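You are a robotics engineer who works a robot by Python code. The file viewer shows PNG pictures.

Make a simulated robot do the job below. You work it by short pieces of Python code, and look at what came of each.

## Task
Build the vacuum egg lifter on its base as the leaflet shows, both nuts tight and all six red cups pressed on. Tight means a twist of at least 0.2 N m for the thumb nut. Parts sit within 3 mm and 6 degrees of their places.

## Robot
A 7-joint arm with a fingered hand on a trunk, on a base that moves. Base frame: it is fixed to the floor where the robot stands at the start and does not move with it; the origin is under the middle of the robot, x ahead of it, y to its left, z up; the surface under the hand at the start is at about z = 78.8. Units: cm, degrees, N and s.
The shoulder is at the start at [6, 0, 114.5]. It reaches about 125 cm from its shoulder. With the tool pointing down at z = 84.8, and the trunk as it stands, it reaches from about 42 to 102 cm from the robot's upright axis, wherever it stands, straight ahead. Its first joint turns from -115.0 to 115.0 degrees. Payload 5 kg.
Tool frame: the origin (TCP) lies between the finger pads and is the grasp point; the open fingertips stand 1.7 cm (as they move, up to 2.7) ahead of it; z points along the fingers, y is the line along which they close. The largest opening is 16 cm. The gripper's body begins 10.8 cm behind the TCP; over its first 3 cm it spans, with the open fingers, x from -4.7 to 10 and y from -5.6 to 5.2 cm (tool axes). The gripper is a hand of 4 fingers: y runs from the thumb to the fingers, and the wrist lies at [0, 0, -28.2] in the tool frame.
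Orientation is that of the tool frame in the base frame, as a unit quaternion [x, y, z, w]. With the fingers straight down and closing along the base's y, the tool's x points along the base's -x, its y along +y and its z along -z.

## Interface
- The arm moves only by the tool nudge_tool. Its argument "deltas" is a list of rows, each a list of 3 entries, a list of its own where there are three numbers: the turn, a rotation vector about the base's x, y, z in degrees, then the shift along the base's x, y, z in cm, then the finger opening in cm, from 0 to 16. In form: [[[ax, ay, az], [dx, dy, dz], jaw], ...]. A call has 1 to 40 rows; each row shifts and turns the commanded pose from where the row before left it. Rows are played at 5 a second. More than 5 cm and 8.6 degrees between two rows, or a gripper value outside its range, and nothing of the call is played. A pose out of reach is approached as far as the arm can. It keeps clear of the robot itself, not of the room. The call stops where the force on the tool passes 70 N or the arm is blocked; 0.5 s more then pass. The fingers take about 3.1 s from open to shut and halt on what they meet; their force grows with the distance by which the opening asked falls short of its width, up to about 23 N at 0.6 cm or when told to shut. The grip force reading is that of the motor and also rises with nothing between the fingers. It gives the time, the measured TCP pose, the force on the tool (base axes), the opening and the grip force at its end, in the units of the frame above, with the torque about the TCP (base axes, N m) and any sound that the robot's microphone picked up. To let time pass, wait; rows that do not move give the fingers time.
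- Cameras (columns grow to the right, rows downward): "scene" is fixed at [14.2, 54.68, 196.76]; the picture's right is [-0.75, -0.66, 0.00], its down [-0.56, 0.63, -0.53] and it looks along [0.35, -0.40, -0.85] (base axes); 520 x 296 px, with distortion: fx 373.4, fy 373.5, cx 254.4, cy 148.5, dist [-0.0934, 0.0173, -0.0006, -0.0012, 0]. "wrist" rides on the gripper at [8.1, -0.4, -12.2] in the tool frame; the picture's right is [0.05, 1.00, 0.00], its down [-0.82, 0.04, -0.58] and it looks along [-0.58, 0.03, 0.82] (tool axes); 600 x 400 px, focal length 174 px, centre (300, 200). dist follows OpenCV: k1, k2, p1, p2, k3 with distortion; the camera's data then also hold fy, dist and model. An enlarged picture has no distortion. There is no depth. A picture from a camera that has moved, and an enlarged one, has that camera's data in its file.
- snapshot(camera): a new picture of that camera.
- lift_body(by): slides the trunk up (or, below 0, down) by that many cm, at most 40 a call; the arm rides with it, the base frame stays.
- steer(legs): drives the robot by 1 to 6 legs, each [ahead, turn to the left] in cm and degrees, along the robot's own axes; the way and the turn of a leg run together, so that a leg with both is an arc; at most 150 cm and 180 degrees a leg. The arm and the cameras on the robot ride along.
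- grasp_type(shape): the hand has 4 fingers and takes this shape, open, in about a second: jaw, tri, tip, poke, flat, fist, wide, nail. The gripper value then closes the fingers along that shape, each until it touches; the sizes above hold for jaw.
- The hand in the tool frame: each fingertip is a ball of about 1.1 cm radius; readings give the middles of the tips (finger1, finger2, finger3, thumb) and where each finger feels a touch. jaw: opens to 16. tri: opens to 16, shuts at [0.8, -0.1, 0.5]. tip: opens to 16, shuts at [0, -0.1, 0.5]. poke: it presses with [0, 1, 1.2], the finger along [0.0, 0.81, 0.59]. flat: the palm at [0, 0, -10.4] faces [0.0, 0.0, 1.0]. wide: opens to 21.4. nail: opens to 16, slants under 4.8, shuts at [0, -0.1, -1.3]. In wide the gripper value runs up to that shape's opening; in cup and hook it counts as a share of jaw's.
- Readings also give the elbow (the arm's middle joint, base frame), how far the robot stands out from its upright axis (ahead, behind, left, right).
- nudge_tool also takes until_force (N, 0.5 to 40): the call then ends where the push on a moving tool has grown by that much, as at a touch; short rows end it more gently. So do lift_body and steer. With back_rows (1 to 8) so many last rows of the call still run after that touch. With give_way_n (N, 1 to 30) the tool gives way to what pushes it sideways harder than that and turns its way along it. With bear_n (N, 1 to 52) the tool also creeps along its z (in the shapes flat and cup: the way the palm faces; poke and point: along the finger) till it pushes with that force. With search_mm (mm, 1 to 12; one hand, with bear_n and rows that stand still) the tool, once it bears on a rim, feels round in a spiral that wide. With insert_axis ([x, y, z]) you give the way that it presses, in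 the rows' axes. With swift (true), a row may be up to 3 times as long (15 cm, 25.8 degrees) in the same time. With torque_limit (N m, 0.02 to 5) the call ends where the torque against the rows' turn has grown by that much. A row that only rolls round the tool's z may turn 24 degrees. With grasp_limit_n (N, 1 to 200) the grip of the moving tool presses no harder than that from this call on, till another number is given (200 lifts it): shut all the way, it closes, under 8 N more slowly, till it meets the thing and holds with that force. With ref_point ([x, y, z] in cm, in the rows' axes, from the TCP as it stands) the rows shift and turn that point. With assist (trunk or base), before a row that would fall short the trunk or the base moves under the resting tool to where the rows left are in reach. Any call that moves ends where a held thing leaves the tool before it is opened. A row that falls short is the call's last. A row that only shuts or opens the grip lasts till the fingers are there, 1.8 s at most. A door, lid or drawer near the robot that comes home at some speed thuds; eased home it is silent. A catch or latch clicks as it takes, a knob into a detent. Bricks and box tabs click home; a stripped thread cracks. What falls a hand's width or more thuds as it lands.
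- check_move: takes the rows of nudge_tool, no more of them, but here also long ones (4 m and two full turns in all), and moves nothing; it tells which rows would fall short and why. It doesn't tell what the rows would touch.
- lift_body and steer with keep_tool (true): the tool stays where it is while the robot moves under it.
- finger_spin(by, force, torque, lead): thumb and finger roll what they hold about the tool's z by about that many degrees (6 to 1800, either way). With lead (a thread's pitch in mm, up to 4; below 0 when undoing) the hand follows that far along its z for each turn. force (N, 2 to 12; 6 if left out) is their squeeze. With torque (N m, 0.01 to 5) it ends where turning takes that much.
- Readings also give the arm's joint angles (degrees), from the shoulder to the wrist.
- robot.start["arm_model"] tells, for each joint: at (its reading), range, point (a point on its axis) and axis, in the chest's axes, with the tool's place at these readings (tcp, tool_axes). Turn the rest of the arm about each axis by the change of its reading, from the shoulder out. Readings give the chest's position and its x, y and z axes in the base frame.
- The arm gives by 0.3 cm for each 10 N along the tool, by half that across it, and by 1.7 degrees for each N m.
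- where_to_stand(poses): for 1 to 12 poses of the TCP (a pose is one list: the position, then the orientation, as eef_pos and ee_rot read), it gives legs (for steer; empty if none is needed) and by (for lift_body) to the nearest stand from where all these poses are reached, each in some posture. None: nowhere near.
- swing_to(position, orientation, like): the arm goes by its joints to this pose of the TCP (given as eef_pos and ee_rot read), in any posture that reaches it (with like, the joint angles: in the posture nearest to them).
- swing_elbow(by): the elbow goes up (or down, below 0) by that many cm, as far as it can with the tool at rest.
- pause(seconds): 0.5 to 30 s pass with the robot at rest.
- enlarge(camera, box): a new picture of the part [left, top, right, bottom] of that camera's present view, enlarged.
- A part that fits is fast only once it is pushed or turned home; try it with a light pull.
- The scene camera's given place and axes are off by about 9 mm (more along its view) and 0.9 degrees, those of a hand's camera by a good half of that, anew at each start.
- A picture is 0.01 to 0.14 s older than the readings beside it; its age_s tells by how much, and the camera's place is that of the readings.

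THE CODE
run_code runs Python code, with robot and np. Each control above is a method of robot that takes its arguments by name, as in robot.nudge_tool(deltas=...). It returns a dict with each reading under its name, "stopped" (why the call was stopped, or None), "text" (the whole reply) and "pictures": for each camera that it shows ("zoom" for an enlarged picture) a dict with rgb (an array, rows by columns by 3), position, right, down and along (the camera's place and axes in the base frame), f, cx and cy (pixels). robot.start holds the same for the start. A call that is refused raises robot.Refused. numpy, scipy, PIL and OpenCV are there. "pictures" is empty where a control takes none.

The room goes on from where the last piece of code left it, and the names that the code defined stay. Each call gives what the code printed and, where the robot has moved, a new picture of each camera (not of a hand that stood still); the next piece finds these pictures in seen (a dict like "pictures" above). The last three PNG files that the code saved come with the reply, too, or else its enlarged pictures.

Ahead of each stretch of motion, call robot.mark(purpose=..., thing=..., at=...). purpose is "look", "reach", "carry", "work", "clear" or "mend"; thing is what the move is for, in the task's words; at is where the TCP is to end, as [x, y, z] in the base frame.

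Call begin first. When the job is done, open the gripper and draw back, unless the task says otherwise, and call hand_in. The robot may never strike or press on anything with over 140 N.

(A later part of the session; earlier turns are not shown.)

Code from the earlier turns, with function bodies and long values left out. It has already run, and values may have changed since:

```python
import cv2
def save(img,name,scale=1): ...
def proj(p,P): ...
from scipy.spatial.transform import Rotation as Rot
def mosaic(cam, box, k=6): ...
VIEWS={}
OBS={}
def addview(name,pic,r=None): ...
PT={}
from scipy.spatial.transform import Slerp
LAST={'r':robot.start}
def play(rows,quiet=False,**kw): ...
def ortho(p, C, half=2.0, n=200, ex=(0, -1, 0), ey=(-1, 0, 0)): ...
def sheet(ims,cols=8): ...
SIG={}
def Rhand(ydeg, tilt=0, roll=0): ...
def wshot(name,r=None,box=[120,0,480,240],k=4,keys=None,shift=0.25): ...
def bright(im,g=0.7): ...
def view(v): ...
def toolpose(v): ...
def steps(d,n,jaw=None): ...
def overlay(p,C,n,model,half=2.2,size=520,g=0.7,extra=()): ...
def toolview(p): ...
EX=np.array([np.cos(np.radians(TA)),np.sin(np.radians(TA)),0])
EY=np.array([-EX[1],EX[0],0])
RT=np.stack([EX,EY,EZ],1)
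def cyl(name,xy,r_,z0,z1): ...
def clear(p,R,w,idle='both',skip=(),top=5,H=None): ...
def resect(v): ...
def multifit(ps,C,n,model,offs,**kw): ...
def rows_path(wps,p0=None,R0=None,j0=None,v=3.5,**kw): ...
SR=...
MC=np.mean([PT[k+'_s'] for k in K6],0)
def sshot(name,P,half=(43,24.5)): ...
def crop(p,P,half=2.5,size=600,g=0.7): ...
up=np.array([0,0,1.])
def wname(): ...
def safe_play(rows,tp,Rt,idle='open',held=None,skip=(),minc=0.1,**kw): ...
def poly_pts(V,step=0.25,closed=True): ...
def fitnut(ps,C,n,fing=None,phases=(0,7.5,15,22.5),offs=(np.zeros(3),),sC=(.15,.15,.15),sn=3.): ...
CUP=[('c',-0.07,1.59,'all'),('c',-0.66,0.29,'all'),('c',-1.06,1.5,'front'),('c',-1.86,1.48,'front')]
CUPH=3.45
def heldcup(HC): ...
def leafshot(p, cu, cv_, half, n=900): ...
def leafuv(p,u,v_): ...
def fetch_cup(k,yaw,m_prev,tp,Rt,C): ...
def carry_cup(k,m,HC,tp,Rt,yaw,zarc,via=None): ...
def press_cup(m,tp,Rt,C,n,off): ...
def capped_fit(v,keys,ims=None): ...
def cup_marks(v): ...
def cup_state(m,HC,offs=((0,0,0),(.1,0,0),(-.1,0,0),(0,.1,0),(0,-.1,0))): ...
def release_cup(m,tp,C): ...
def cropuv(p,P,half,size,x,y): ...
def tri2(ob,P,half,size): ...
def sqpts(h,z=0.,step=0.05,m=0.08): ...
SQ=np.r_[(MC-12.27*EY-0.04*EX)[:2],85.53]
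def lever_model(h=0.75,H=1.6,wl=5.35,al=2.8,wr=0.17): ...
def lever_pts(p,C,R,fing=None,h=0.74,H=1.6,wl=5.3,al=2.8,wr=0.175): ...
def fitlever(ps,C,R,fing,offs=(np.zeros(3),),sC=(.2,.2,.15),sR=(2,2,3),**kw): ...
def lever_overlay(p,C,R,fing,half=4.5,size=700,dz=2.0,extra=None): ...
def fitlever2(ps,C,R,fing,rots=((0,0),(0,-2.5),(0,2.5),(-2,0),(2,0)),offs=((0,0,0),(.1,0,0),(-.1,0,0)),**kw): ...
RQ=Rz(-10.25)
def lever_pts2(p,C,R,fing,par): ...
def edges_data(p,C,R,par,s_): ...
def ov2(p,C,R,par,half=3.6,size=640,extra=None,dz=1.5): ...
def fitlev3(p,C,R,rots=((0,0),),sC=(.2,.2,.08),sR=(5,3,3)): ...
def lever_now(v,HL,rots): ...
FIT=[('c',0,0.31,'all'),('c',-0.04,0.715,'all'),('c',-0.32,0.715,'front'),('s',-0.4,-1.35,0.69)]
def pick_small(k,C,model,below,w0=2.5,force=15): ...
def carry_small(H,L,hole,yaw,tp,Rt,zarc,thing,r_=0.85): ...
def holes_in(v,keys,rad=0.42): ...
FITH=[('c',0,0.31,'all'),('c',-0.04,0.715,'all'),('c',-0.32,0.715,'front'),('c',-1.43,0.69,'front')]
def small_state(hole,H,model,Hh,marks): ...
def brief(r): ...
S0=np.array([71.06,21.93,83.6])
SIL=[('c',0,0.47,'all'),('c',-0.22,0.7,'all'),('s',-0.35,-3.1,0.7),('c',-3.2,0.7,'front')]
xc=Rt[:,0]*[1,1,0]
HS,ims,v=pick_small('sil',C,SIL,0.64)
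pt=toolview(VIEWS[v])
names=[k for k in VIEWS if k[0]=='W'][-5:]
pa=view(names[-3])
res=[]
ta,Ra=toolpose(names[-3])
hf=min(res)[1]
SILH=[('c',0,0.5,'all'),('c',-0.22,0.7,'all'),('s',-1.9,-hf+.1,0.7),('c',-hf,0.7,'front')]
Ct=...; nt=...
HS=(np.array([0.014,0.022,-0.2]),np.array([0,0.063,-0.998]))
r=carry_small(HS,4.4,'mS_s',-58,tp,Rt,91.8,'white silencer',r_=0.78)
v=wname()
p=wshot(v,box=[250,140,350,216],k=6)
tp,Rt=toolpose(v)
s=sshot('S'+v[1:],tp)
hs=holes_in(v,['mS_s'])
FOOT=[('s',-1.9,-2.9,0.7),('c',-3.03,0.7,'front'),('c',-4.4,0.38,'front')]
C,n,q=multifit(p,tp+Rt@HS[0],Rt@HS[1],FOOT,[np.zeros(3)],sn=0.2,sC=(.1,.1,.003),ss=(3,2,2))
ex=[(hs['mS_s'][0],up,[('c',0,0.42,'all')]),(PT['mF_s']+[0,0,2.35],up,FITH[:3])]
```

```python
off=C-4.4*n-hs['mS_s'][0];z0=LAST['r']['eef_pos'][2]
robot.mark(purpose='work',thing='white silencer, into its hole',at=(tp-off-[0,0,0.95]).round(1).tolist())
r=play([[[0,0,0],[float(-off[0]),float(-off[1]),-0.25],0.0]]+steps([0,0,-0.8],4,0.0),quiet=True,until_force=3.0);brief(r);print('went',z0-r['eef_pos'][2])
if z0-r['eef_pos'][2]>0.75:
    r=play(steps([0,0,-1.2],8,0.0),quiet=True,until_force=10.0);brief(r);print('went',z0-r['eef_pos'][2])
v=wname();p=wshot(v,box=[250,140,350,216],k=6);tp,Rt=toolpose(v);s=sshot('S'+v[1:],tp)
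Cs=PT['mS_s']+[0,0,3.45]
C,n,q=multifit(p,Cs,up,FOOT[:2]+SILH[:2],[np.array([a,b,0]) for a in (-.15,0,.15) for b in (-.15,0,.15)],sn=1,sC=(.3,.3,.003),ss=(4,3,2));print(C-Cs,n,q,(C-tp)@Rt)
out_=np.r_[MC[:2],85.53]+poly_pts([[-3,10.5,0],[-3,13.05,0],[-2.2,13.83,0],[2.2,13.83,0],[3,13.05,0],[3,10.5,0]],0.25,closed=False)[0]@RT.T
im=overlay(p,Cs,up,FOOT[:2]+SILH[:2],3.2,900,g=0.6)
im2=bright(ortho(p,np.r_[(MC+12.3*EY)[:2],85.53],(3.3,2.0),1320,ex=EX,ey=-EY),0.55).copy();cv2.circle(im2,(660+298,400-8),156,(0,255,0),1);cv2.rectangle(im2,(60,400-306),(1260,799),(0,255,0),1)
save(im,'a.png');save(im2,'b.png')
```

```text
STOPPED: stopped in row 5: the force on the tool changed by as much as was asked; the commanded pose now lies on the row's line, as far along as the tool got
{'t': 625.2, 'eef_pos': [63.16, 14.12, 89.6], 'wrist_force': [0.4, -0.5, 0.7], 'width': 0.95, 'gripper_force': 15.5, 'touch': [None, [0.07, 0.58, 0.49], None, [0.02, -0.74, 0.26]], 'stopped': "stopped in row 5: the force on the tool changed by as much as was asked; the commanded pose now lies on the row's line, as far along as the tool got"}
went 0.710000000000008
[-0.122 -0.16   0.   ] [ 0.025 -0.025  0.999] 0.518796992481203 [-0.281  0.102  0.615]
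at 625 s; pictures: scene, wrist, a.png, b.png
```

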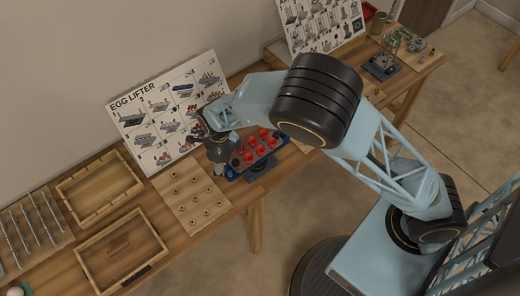

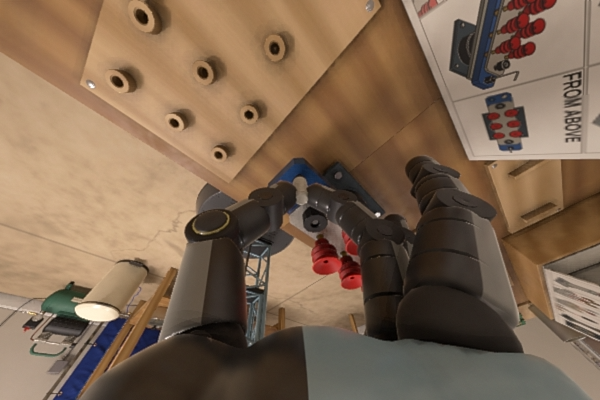

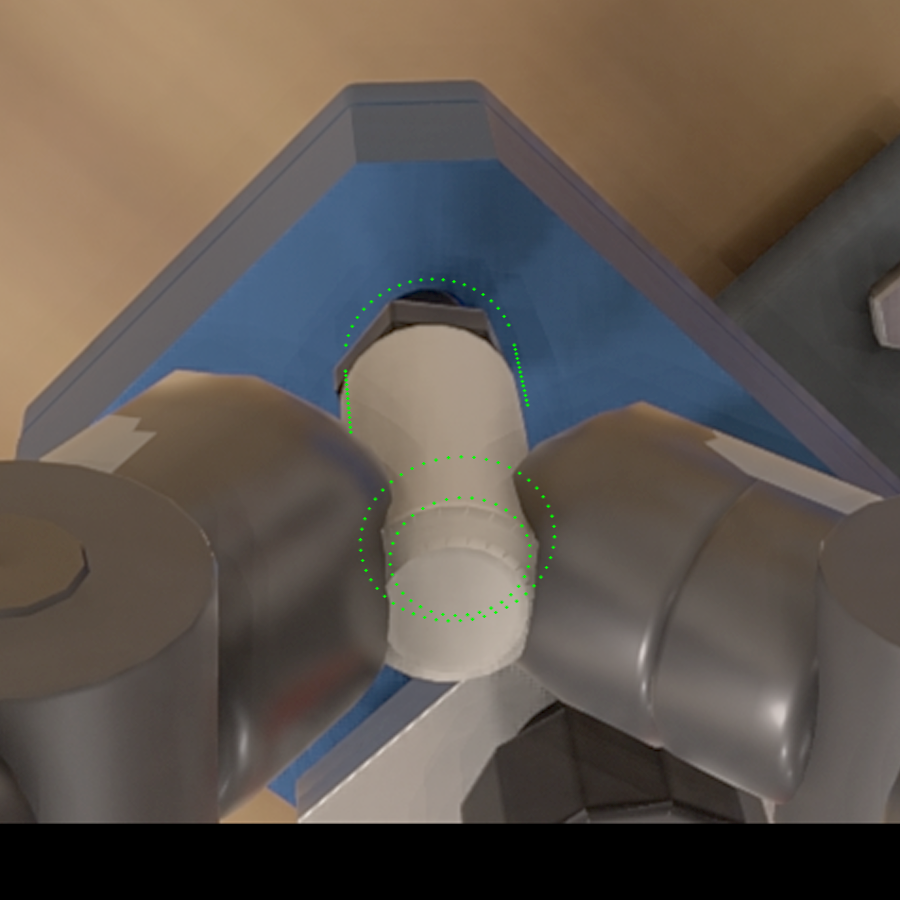

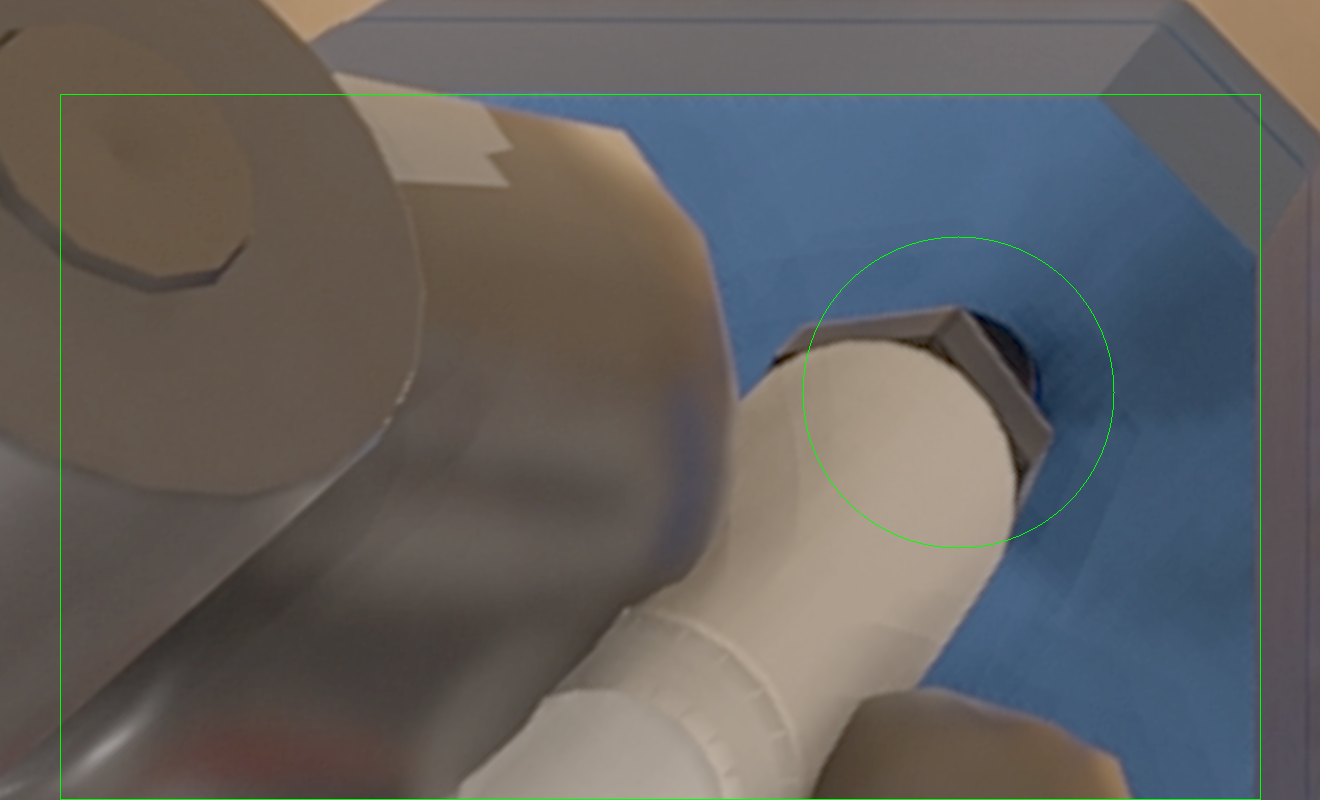

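```python
z1=LAST['r']['eef_pos'][2]
r=play(steps([0,0,-1.5],10,0.0),quiet=True,until_force=10.0);brief(r);print('went',z1-r['eef_pos'][2])
v=wname();p=wshot(v,box=[250,140,350,216],k=6);tp,Rt=toolpose(v);s=sshot('S'+v[1:],tp)
im=overlay(p,Cs,up,FOOT[:2]+SILH[:2],3.2,900,g=0.6)
im2=bright(ortho(p,np.r_[(MC+12.3*EY)[:2],85.53],(3.3,2.0),1320,ex=EX,ey=-EY),0.55).copy();cv2.circle(im2,(660+298,400-8),156,(0,255,0),1);cv2.rectangle(im2,(60,400-306),(1260,799),(0,255,0),1)
save(im,'a.png');save(im2,'b.png')
```

```text
STOPPED: stopped in row 10: the force on the tool changed by as much as was asked; the commanded pose now lies on the row's line, as far along as the tool got
{'t': 627.7, 'eef_pos': [63.22, 13.98, 88.75], 'wrist_force': [-0.2, -1.5, 1.6], 'width': 0.97, 'gripper_force': 14.9, 'touch': [None, [-0.08, 0.54, 0.42], None, [0.04, -0.69, 0.29]], 'heard': 'snap', 'stopped': "stopped in row 10: the force on the tool changed by as much as was asked; the commanded pose now lies on the row's line, as far along as the tool got"}
went 0.8499999999999943
at 628 s; pictures: scene, wrist, a.png, b.png
```

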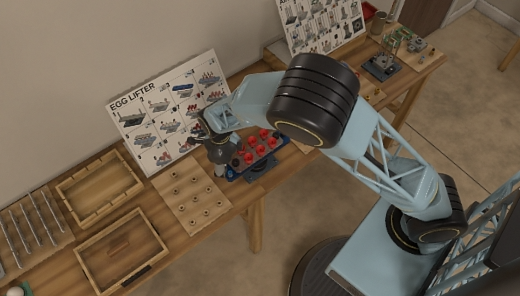

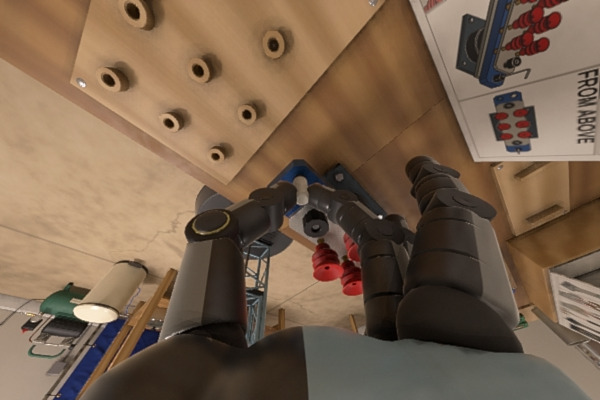

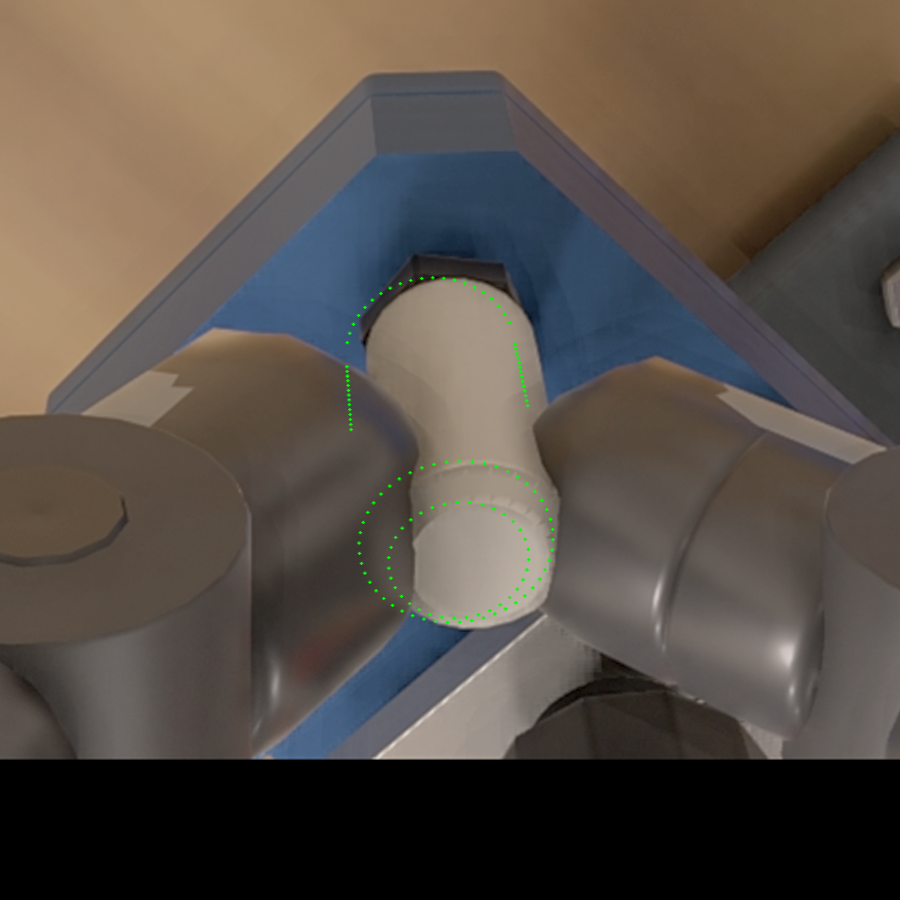

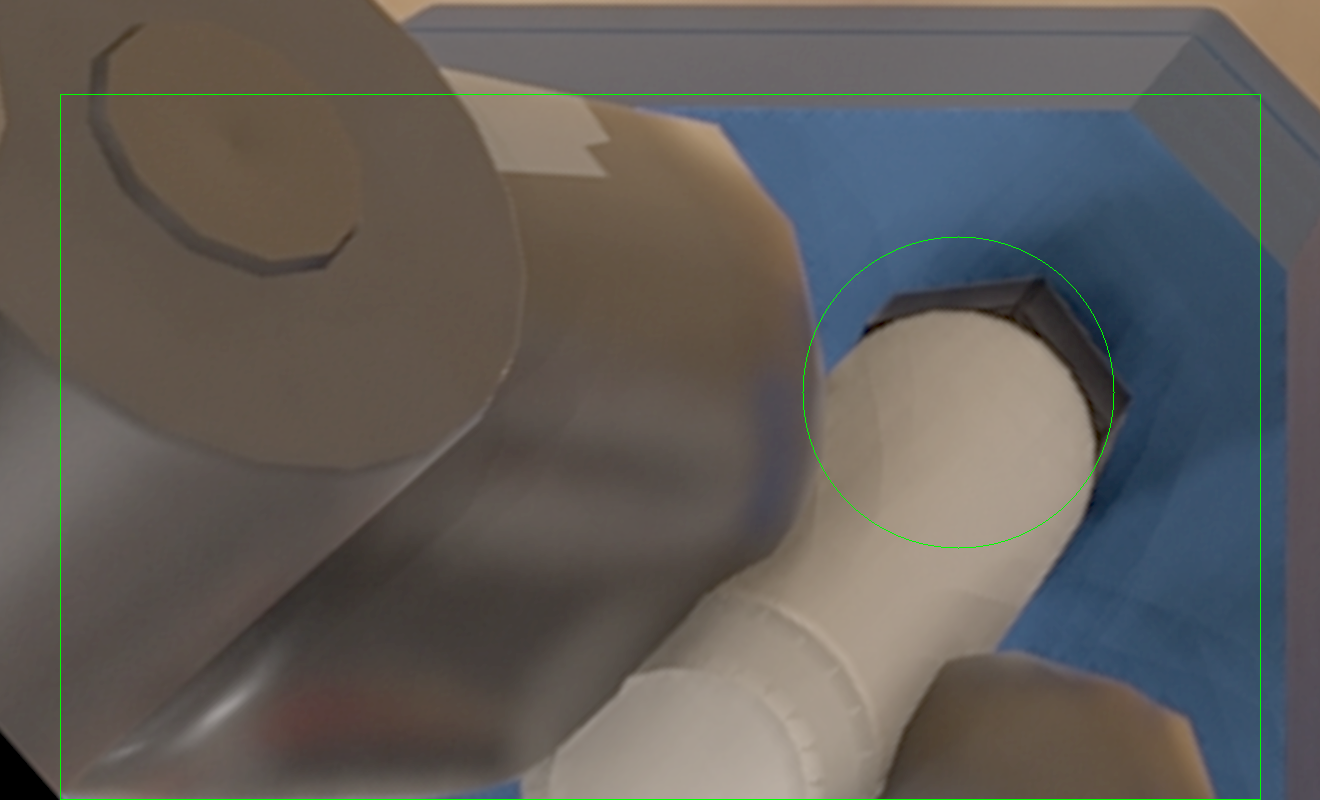

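```python
cyl('silput',PT['mS_s'],0.72,85.5,89.0)
Rw=Rhand(-100.2,0,0);NAIL=np.array([0,1.75,1.78]);TOP=SQ-0.55*RQ[:,1]+[0,0,1.6+5.33+0.18]
pw_=TOP-Rw@NAIL;hov=pw_+[0,0,0.9];print(pw_,clear(hov,Rw,2.0,'open'))
robot.mark(purpose='clear',thing='white silencer',at=(tp+[0,0,4]).round(1).tolist())
first=[[[0,0,0],[0,0,0.05],1.6],[[0,0,0],[0,0,0.4],2.0]];t1=tp+[0,0,.45];sl_=Slerp([0,1],Rot.from_matrix([Rt,Rw]))
W_=[(t1+[0,0,2.6],Rt,2.0,2.2),(t1+[-0.6,-2.0,5.6],sl_(.15).as_matrix(),2.0),(np.array([60,2.0,96.6]),sl_(.65).as_matrix(),2.0),(hov+[0.2,1.2,0.9],Rw,2.0),(hov,Rw,2.0,1.2)]
rows=first+rows_path(W_,p0=t1,R0=Rt,j0=2.0,v=3.6,round_=0.2)
robot.mark(purpose='reach',thing='sensor with wire, press it home',at=pw_.round(1).tolist())
r=safe_play(rows,tp,Rt,'open',skip=('silput',),minc=0.1);brief(r);print(r['fingertips'])
v=wname();p=wshot(v,box=[240,130,380,240],k=6);tp,Rt=toolpose(v)
C,R,q=fitlever([p],SQ+[0,0,1.6],RQ,(tp,Rt,2.0),offs=[np.array([a,b,0]) for a in (-.1,.1) for b in (-.1,.1)],sC=(.2,.2,.03),sR=(1,1,1));print((C-SQ)@RQ,q,np.degrees(Rot.from_matrix(RQ.T@R).as_rotvec()),tp-hov)
save(lever_overlay(p,C,R,(tp,Rt,2.0),5,900,dz=3.0,extra=np.array([tp+Rt@NAIL,TOP])),'a.png')
```

```text
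[57.494 -8.7   94.42 ] [(1.06, 'fingertip', 'leverarm'), (1.09, 'fingertip', 'levwire'), (2.61, 'thumbtip', 'levwire'), (2.72, 'thumbtip', 'leverarm')]
13 [(0.26, ('thumbtip', 'fitput'), 0), (0.57, ('fingertip', 'plate'), 0), (0.69, ('thumbtip', 'fithex'), 0)] every row is in reach
{'t': 631.3, 'eef_pos': [57.46, -8.46, 95.07], 'wrist_force': [-0.4, -1.3, -0.7], 'width': 1.94, 'gripper_force': 0.1}
[[3.04, 12.46, -1.45], [-0.01, 1.99, 0.6], [-3.04, 12.52, -1.51], [0.01, -2.2, 0.44]]
[-0.101 -0.069  1.549] 0.6829268292682927 [ 0.203 -0.344  0.14 ] [ 0.042  0.195 -0.188]
at 631 s; pictures: scene, wrist, a.png
```

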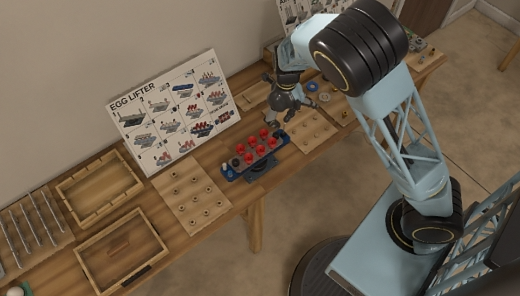

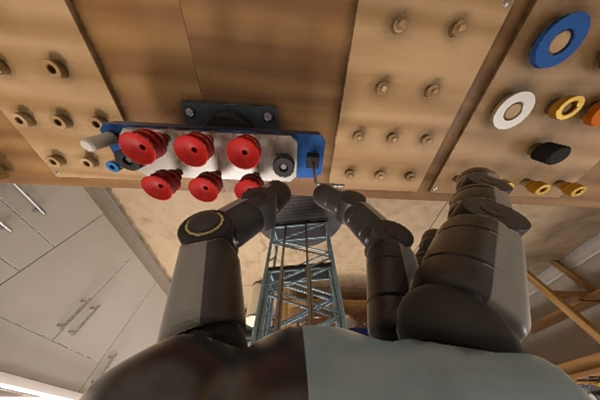

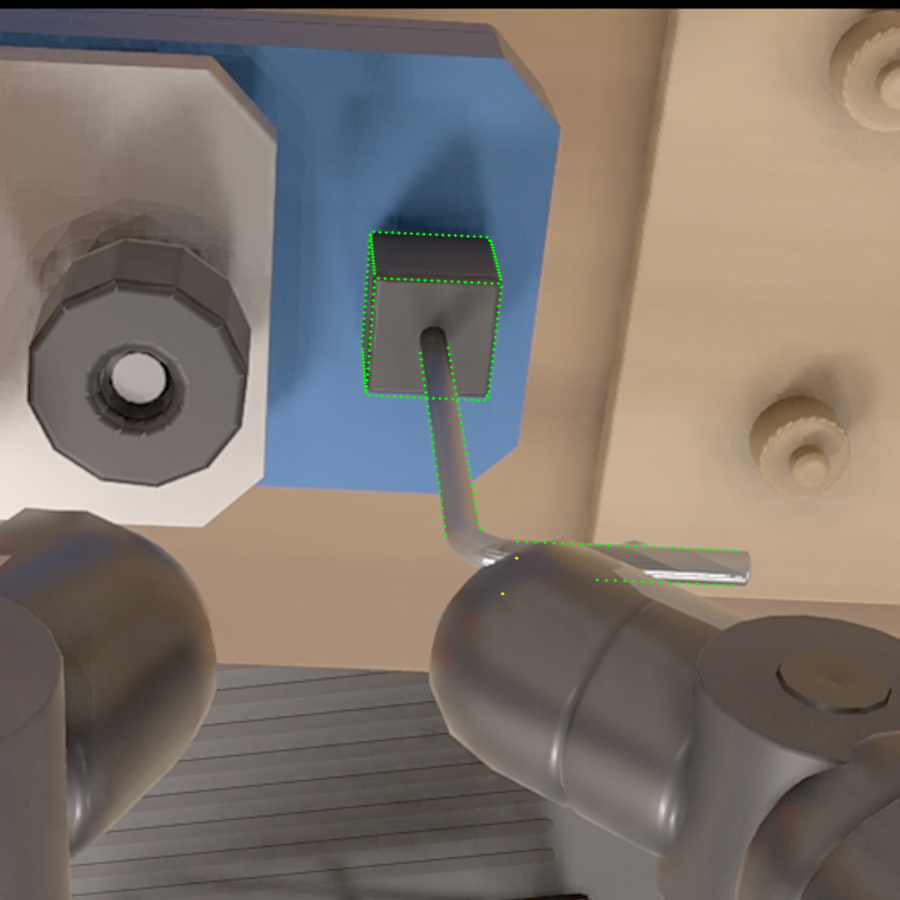

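```python
d=C-0.5*R[:,1]+5.51*R[:,2]-(tp+Rt@NAIL);print(d);z0=LAST['r']['eef_pos'][2]
robot.mark(purpose='work',thing='sensor with wire, press it home',at=(tp+d).round(1).tolist())
r=play([[[0,0,0],[float(d[0]),float(d[1]),-0.3],2.0]]+steps([0,0,d[2]+0.3-1.1],9,2.0),quiet=True,until_force=11.0);brief(r);print('went',z0-r['eef_pos'][2],r['fingertips'])
v=wname();p=wshot(v,box=[240,130,380,240],k=6);tp,Rt=toolpose(v)
C,R,q=fitlever([p],SQ+[0,0,1.6],RQ,(tp,Rt,2.0),offs=[np.array([a,b,0]) for a in (-.1,.1) for b in (-.1,.1)],sC=(.2,.2,.03),sR=(1,1,1));print((C-SQ)@RQ,q,np.degrees(Rot.from_matrix(RQ.T@R).as_rotvec()))
save(lever_overlay(p,C,R,(tp,Rt,2.0),5,900,dz=3.0),'a.png')
```

```text
[-0.178 -0.216 -0.759]
STOPPED: stopped in row 9: the force on the tool changed by as much as was asked; the commanded pose now lies on the row's line, as far along as the tool got
{'t': 633.7, 'eef_pos': [57.29, -8.82, 94.43], 'wrist_force': [0.4, 0.2, 5.2], 'width': 1.87, 'gripper_force': 0.0, 'touch': [None, [0.01, 1.7, 1.82], None, None], 'stopped': "stopped in row 9: the force on the tool changed by as much as was asked; the commanded pose now lies on the row's line, as far along as the tool got"}
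went 0.6399999999999864 [[3.04, 12.46, -1.45], [-0.01, 1.84, 0.6], [-3.04, 12.52, -1.51], [0.01, -2.2, 0.44]]
[-0.003 -0.109  1.569] 0.7085201793721974 [ 0.554 -1.466  0.333]
at 634 s; pictures: scene, wrist, a.png
```

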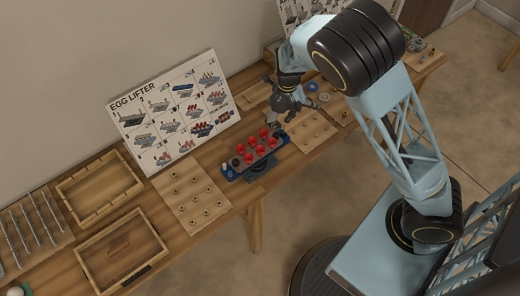

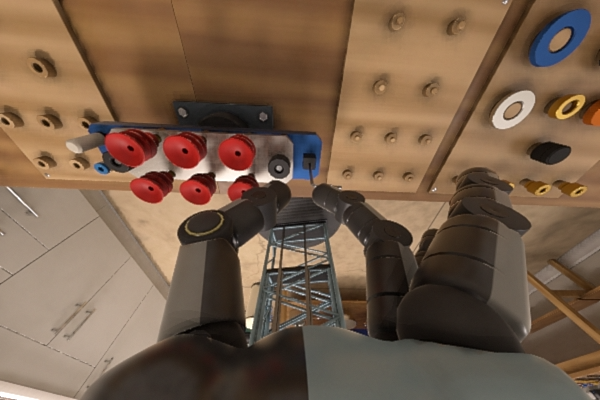

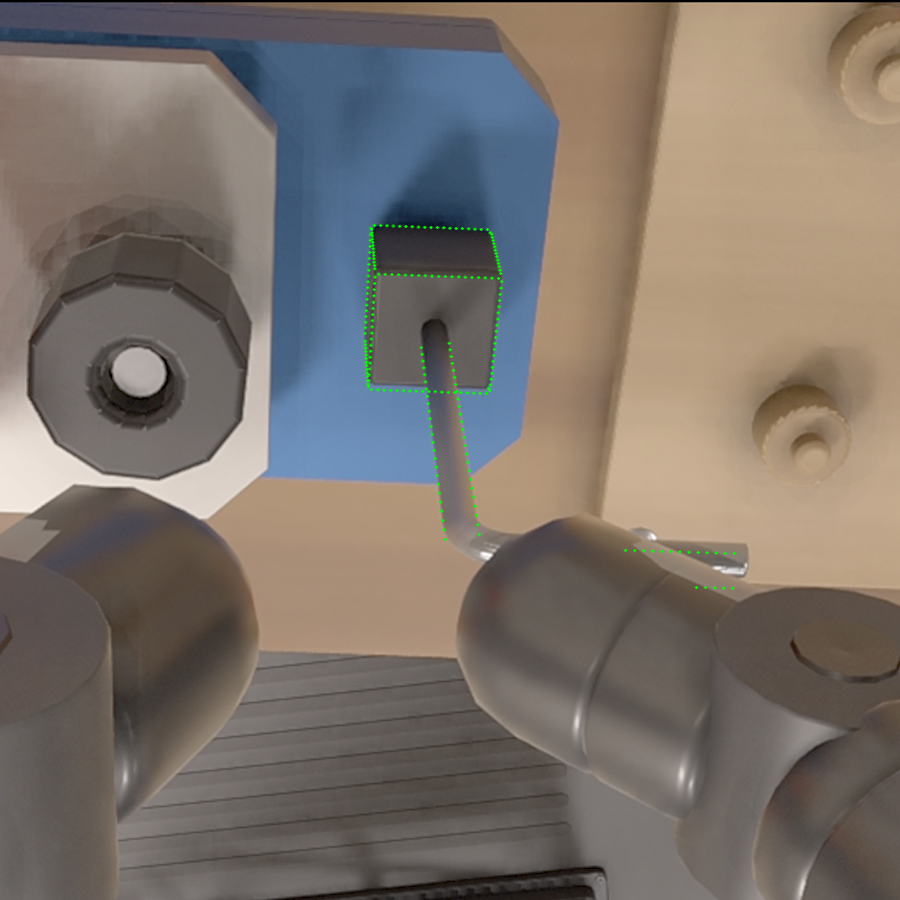

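```python
vf=wname();wshot(vf,box=[70,100,340,215],k=6)
end=np.array([53.0,-12.0,106.0])
robot.mark(purpose='clear',thing='finished egg lifter',at=end.tolist())
rows=rows_path([(tp+[0,0,2.0],Rt,2.6,1.8),(tp+[-1.5,-1.0,7.0],Rt,6.5),(end,Rt,11.0)],p0=tp,R0=Rt,v=3.0,round_=0.2)
r=safe_play(rows,tp,Rt,'open',skip=('leverarm','levwire'),minc=0.1);brief(r)
v=wname();p=wshot(v,box=[170,70,340,170],k=6);sa=mosaic('scene',[212,120,300,190]);addview('Sfin',sa);sf=view('Sfin')
save(bright(view(vf)['rgb'],0.7),'a.png');save(bright(sa['rgb'],0.7),'b.png',2)
```

```text
12 [(2.96, ('thumbtip', 'cup_m6'), 0)] every row is in reach
{'t': 636.5, 'eef_pos': [52.75, -11.89, 105.86], 'wrist_force': [0.1, -1.0, -0.3], 'width': 7.57, 'gripper_force': 0.1}
at 637 s; pictures: scene, wrist, a.png, b.png
```

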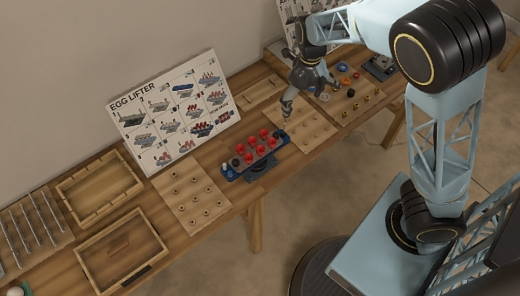

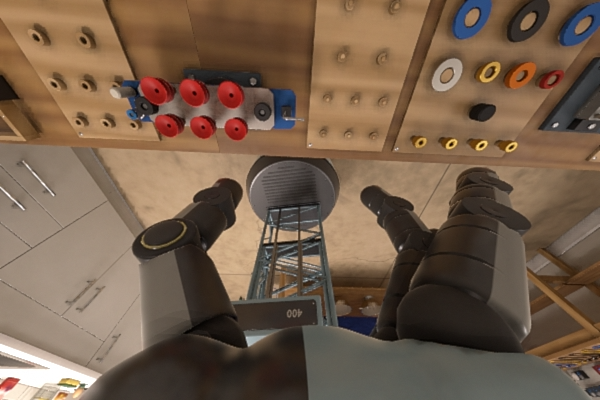

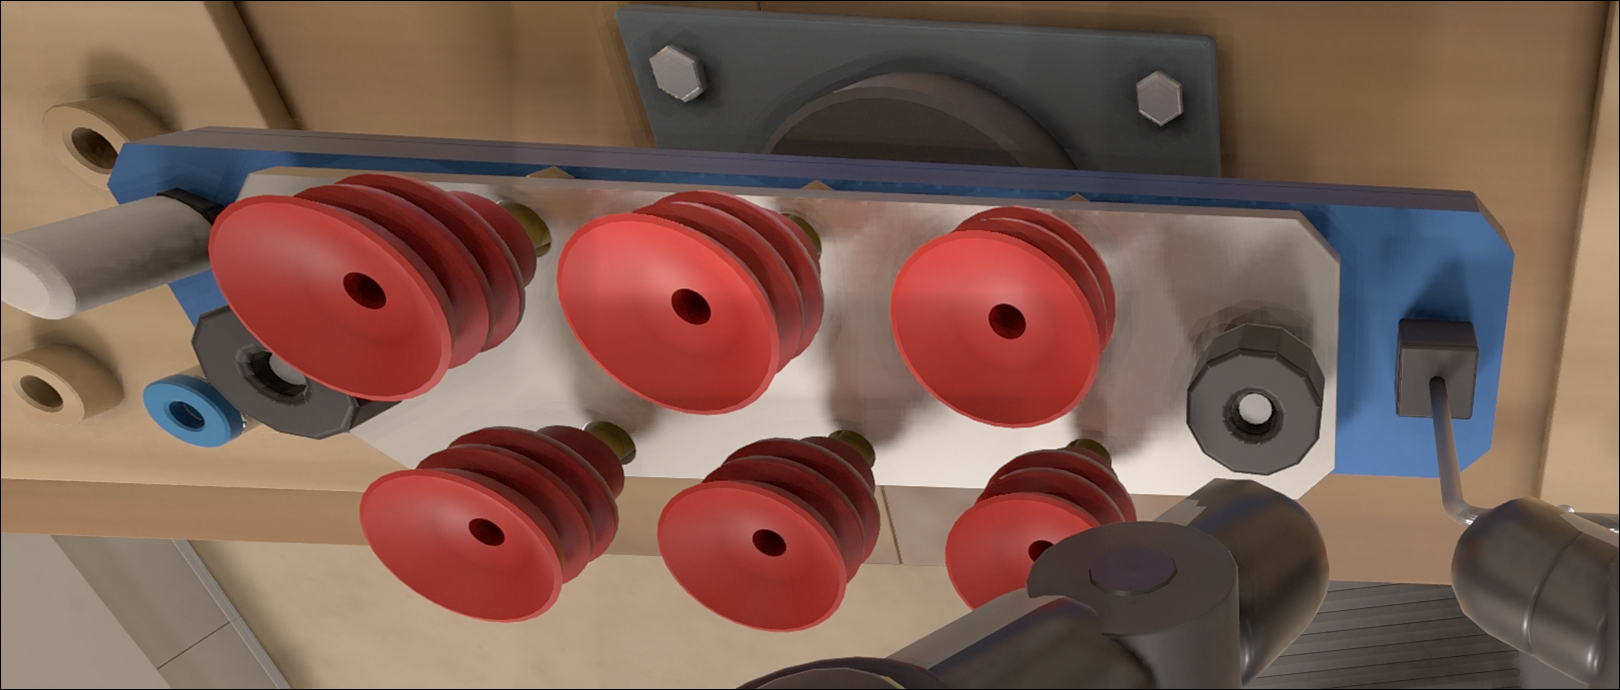

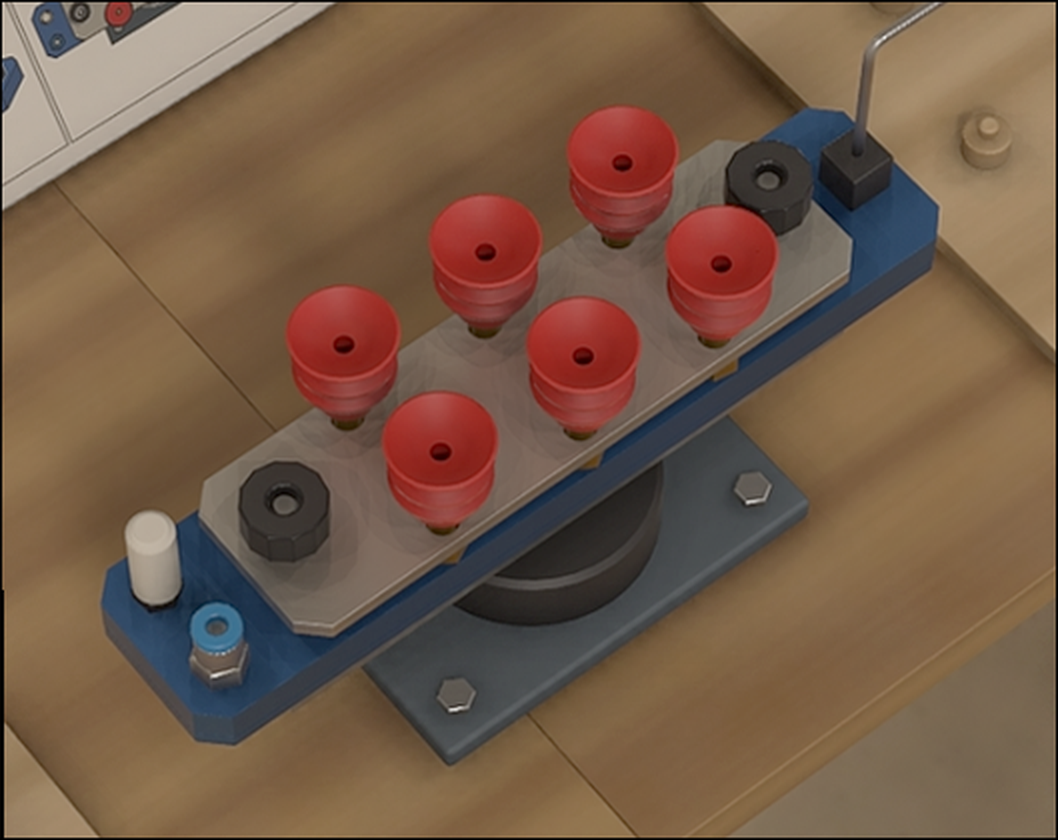

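```python
v2=wname();p2=wshot(v2,box=[100,65,310,150],k=6)
for vv in (vf,v2):
    for k,S_ in (('nR',SR),):
        PT[k]=np.array([S_[0],S_[1],89.07]);Cc,R_,q=fitnut([view(vv)],PT[k],up,None,offs=[np.array([a,b,0]) for a in (-.15,0,.15) for b in (-.15,0,.15)],phases=(0,10,20),sn=.2,sC=(.3,.3,.003))
        if q>0.5: OBS.setdefault(k,{})[vv]=proj(view(vv),Cc)[0];SIG[k,vv]=1.0;resect(vv)
for m in ('m1','m2','m3','m4','m5','m6'):
    C0=PT['top_'+m]+[0,0,CUPH-1.27];ps_=[view(v2),sf]+([view(vf)] if m!='m6' else [])
    C,n,q=multifit(ps_,C0,up,CUP,[np.array([a,b,0]) for a in (-.1,.1) for b in (-.1,.1)],sn=3,sC=(.3,.3,.3),ss=(4,3,2));print(m,'off',np.round(C-C0,2),'lean %.1f'%np.degrees(np.arccos(n[2])),round(q,2))
for nm,hole,Hh,M in (('fitting','mF_s',2.35,FIT),('silencer','mS_s',3.45,[('c',-0.22,0.7,'all'),('s',-0.4,-2.9,0.7),('c',-3.03,0.7,'front')])):
    C0=PT[hole]+[0,0,Hh];C,n,q=multifit([view(v2),sf],C0,up,M,[np.array([a,b,0]) for a in (-.1,.1) for b in (-.1,.1)],sn=3,sC=(.2,.2,.3),ss=(4,3,2));print(nm,np.round(C-C0,2),'lean %.1f'%np.degrees(np.arccos(n[2])),round(q,2))
C,R,q=fitlever([view(v2),sshot('Sfin2',SQ+[0,0,3])],SQ+[0,0,1.6],RQ,None,sC=(.2,.2,.3),sR=(3,3,3));print('sensor',np.round((C-SQ)@RQ-[0,0,1.6],2),np.round(np.degrees(Rot.from_matrix(RQ.T@R).as_rotvec()),1),round(q,2))
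a=robot.start['pictures']['scene']['rgb'];b=robot.snapshot(camera='scene')['pictures']['scene']['rgb']
save(sheet([cv2.resize(bright(x[0:296,0:440],0.8),None,fx=2.2,fy=2.2,interpolation=cv2.INTER_CUBIC) for x in (a,b)]),'a.png')
for k in ('o1','o2','o3','g1','g2','g3','g4'): pass
v3=wname();p3=wshot(v3,box=[400,0,600,165],k=4);ims=[crop(p3,PT[k],3,240,g=0.7) for k in ('o1','o2','o3','g1','g2','g3','g4')]
for im in ims: cv2.drawMarker(im,(120,120),(0,255,0),cv2.MARKER_CROSS,14,1)
save(sheet(ims,7),'b.png')
save(sheet([bright(leafshot(view('W6'),15.0,-9.5,(5.5,4.2),800),0.9),bright(ortho(view(v2),MC+[0,0,4],(16,8),1000,ex=-EY,ey=-EX),0.8)]),'c.png')
```

```text
m1 off [ 0.06 -0.07 -0.  ] lean 0.6 0.71
m2 off [ 0.02 -0.09 -0.02] lean 0.7 0.7
m3 off [ 0.01 -0.07 -0.03] lean 0.6 0.73
m4 off [ 0.03 -0.04 -0.  ] lean 0.2 0.73
m5 off [ 0.01 -0.07 -0.02] lean 0.3 0.78
m6 off [-0.01 -0.06 -0.02] lean 0.6 0.76
fitting [ 0.07 -0.04  0.03] lean 0.6 0.76
silencer [ 0.09 -0.1   0.04] lean 0.6 0.82
sensor [ 0.04 -0.07 -0.06] [-0.   0.4 -0.1] 0.63
at 637 s; pictures: a.png, b.png, c.png
```

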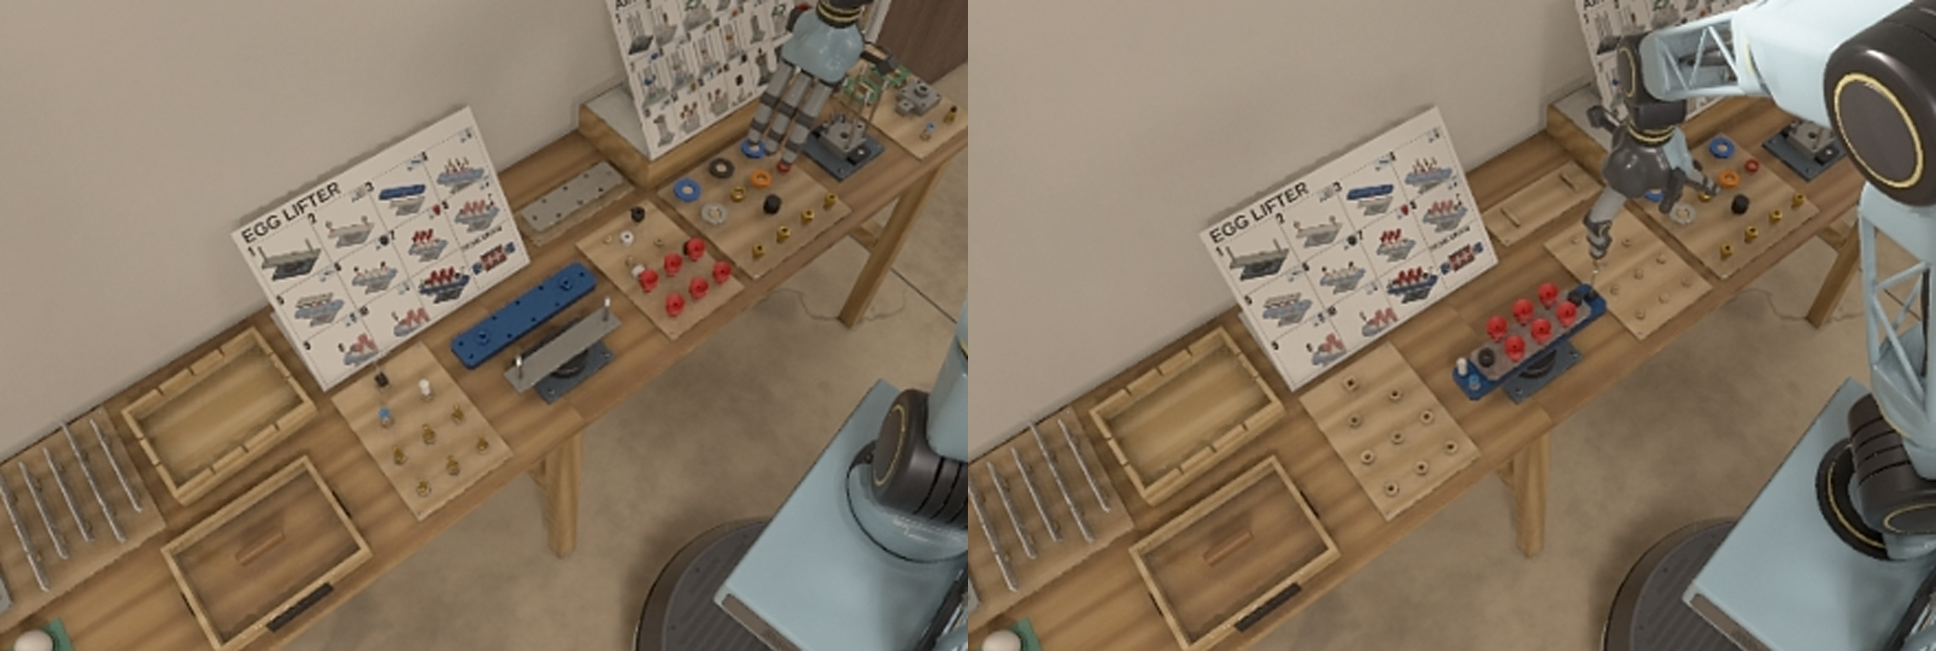

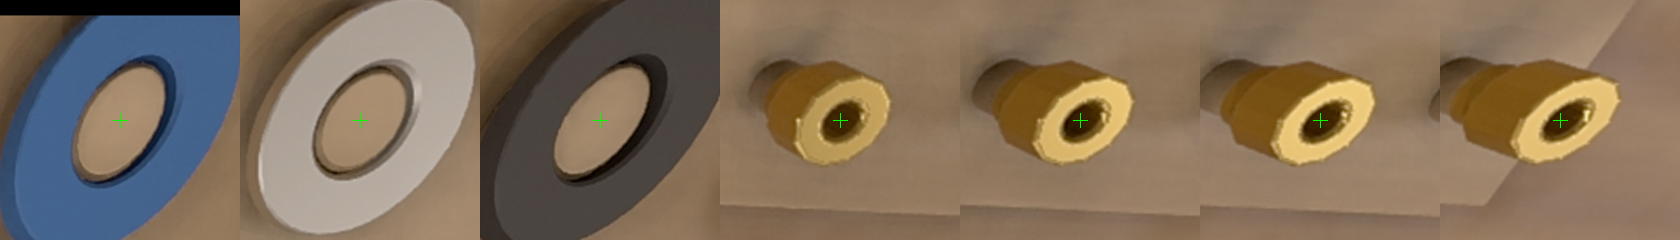

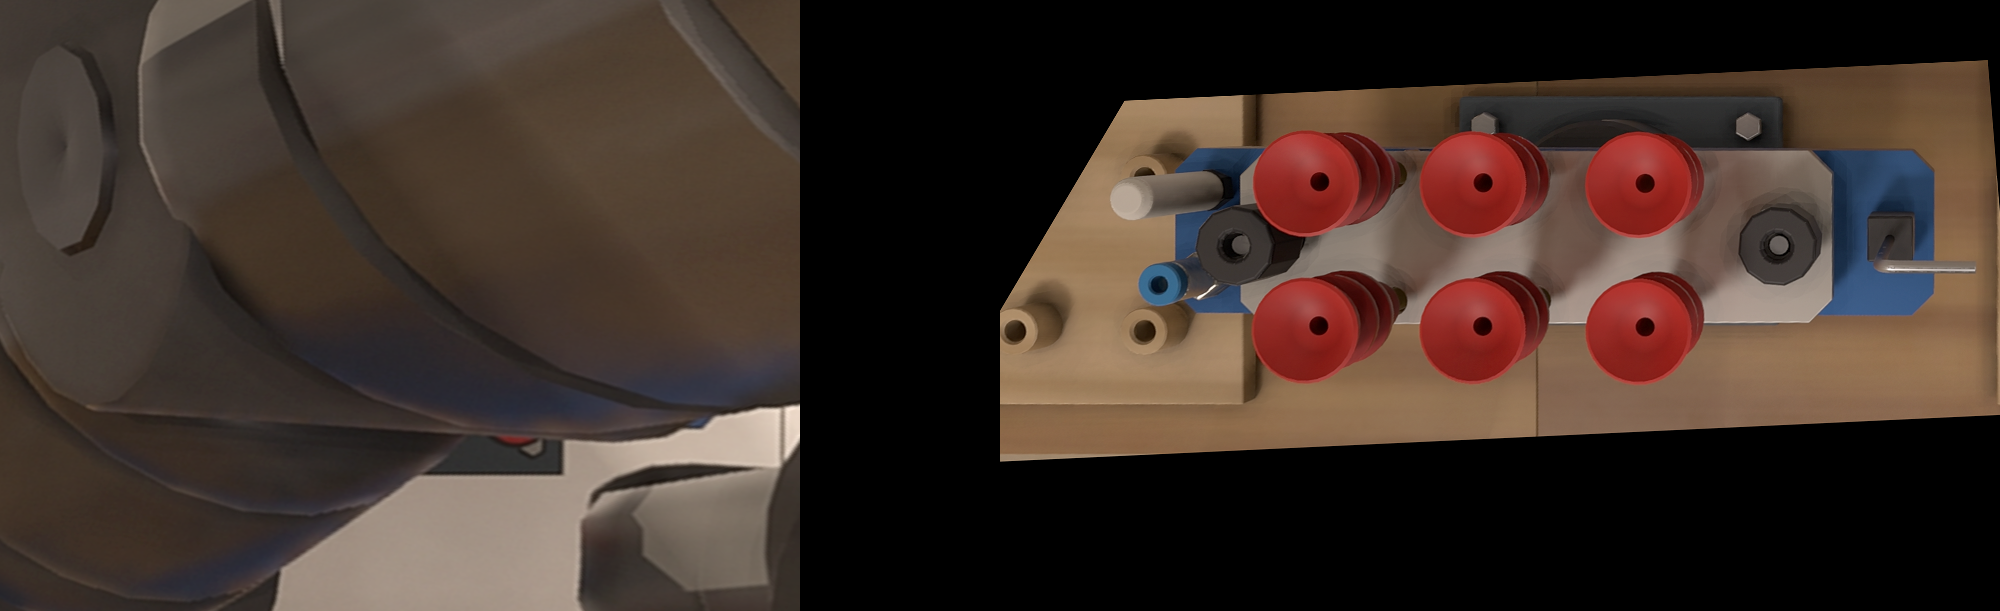

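```python
sl_=mosaic('scene',[180,100,245,150]);addview('Sleaf2',sl_)
save(bright(leafshot(view('Sleaf2'),10.0,-9.3,(11,5),1500),0.85),'a.png')
```

```text
at 637 s; pictures: a.png
```

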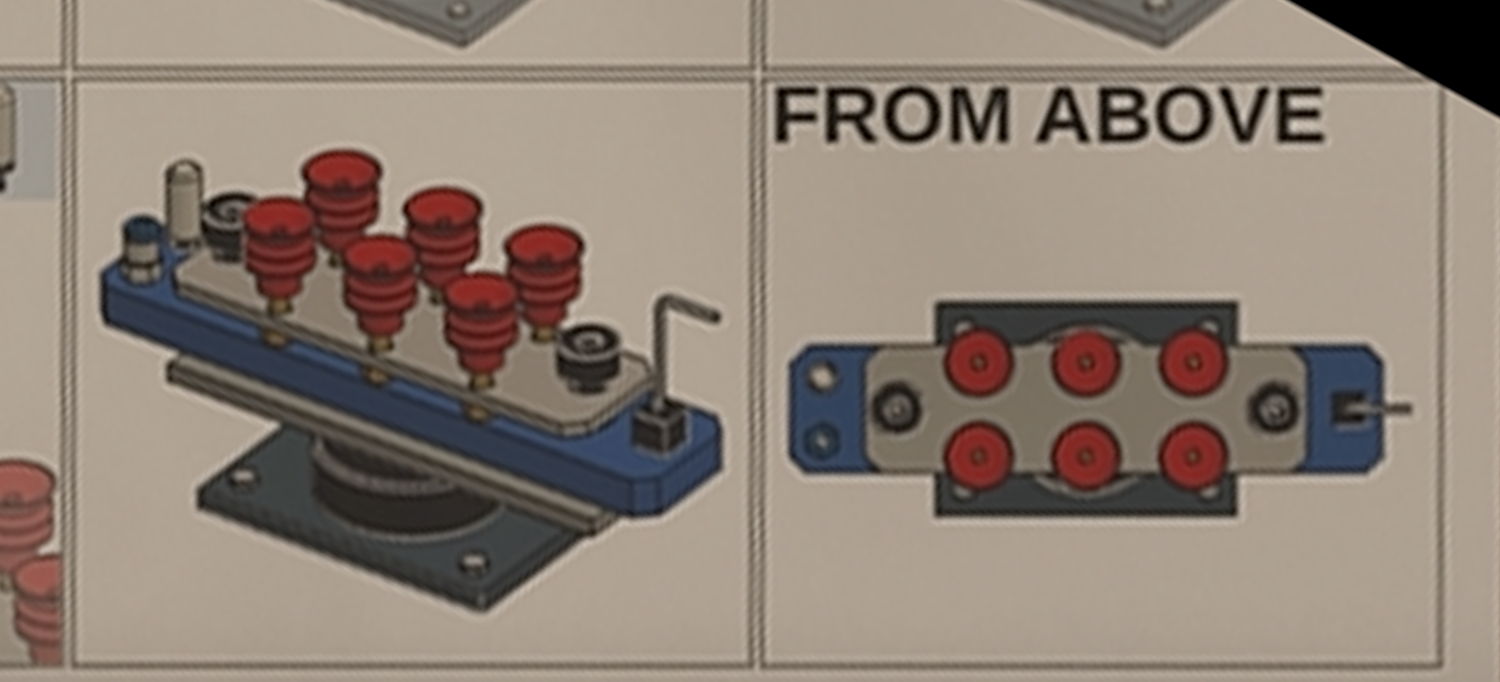

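Request:
hand_in()

```text
Handed in.
```

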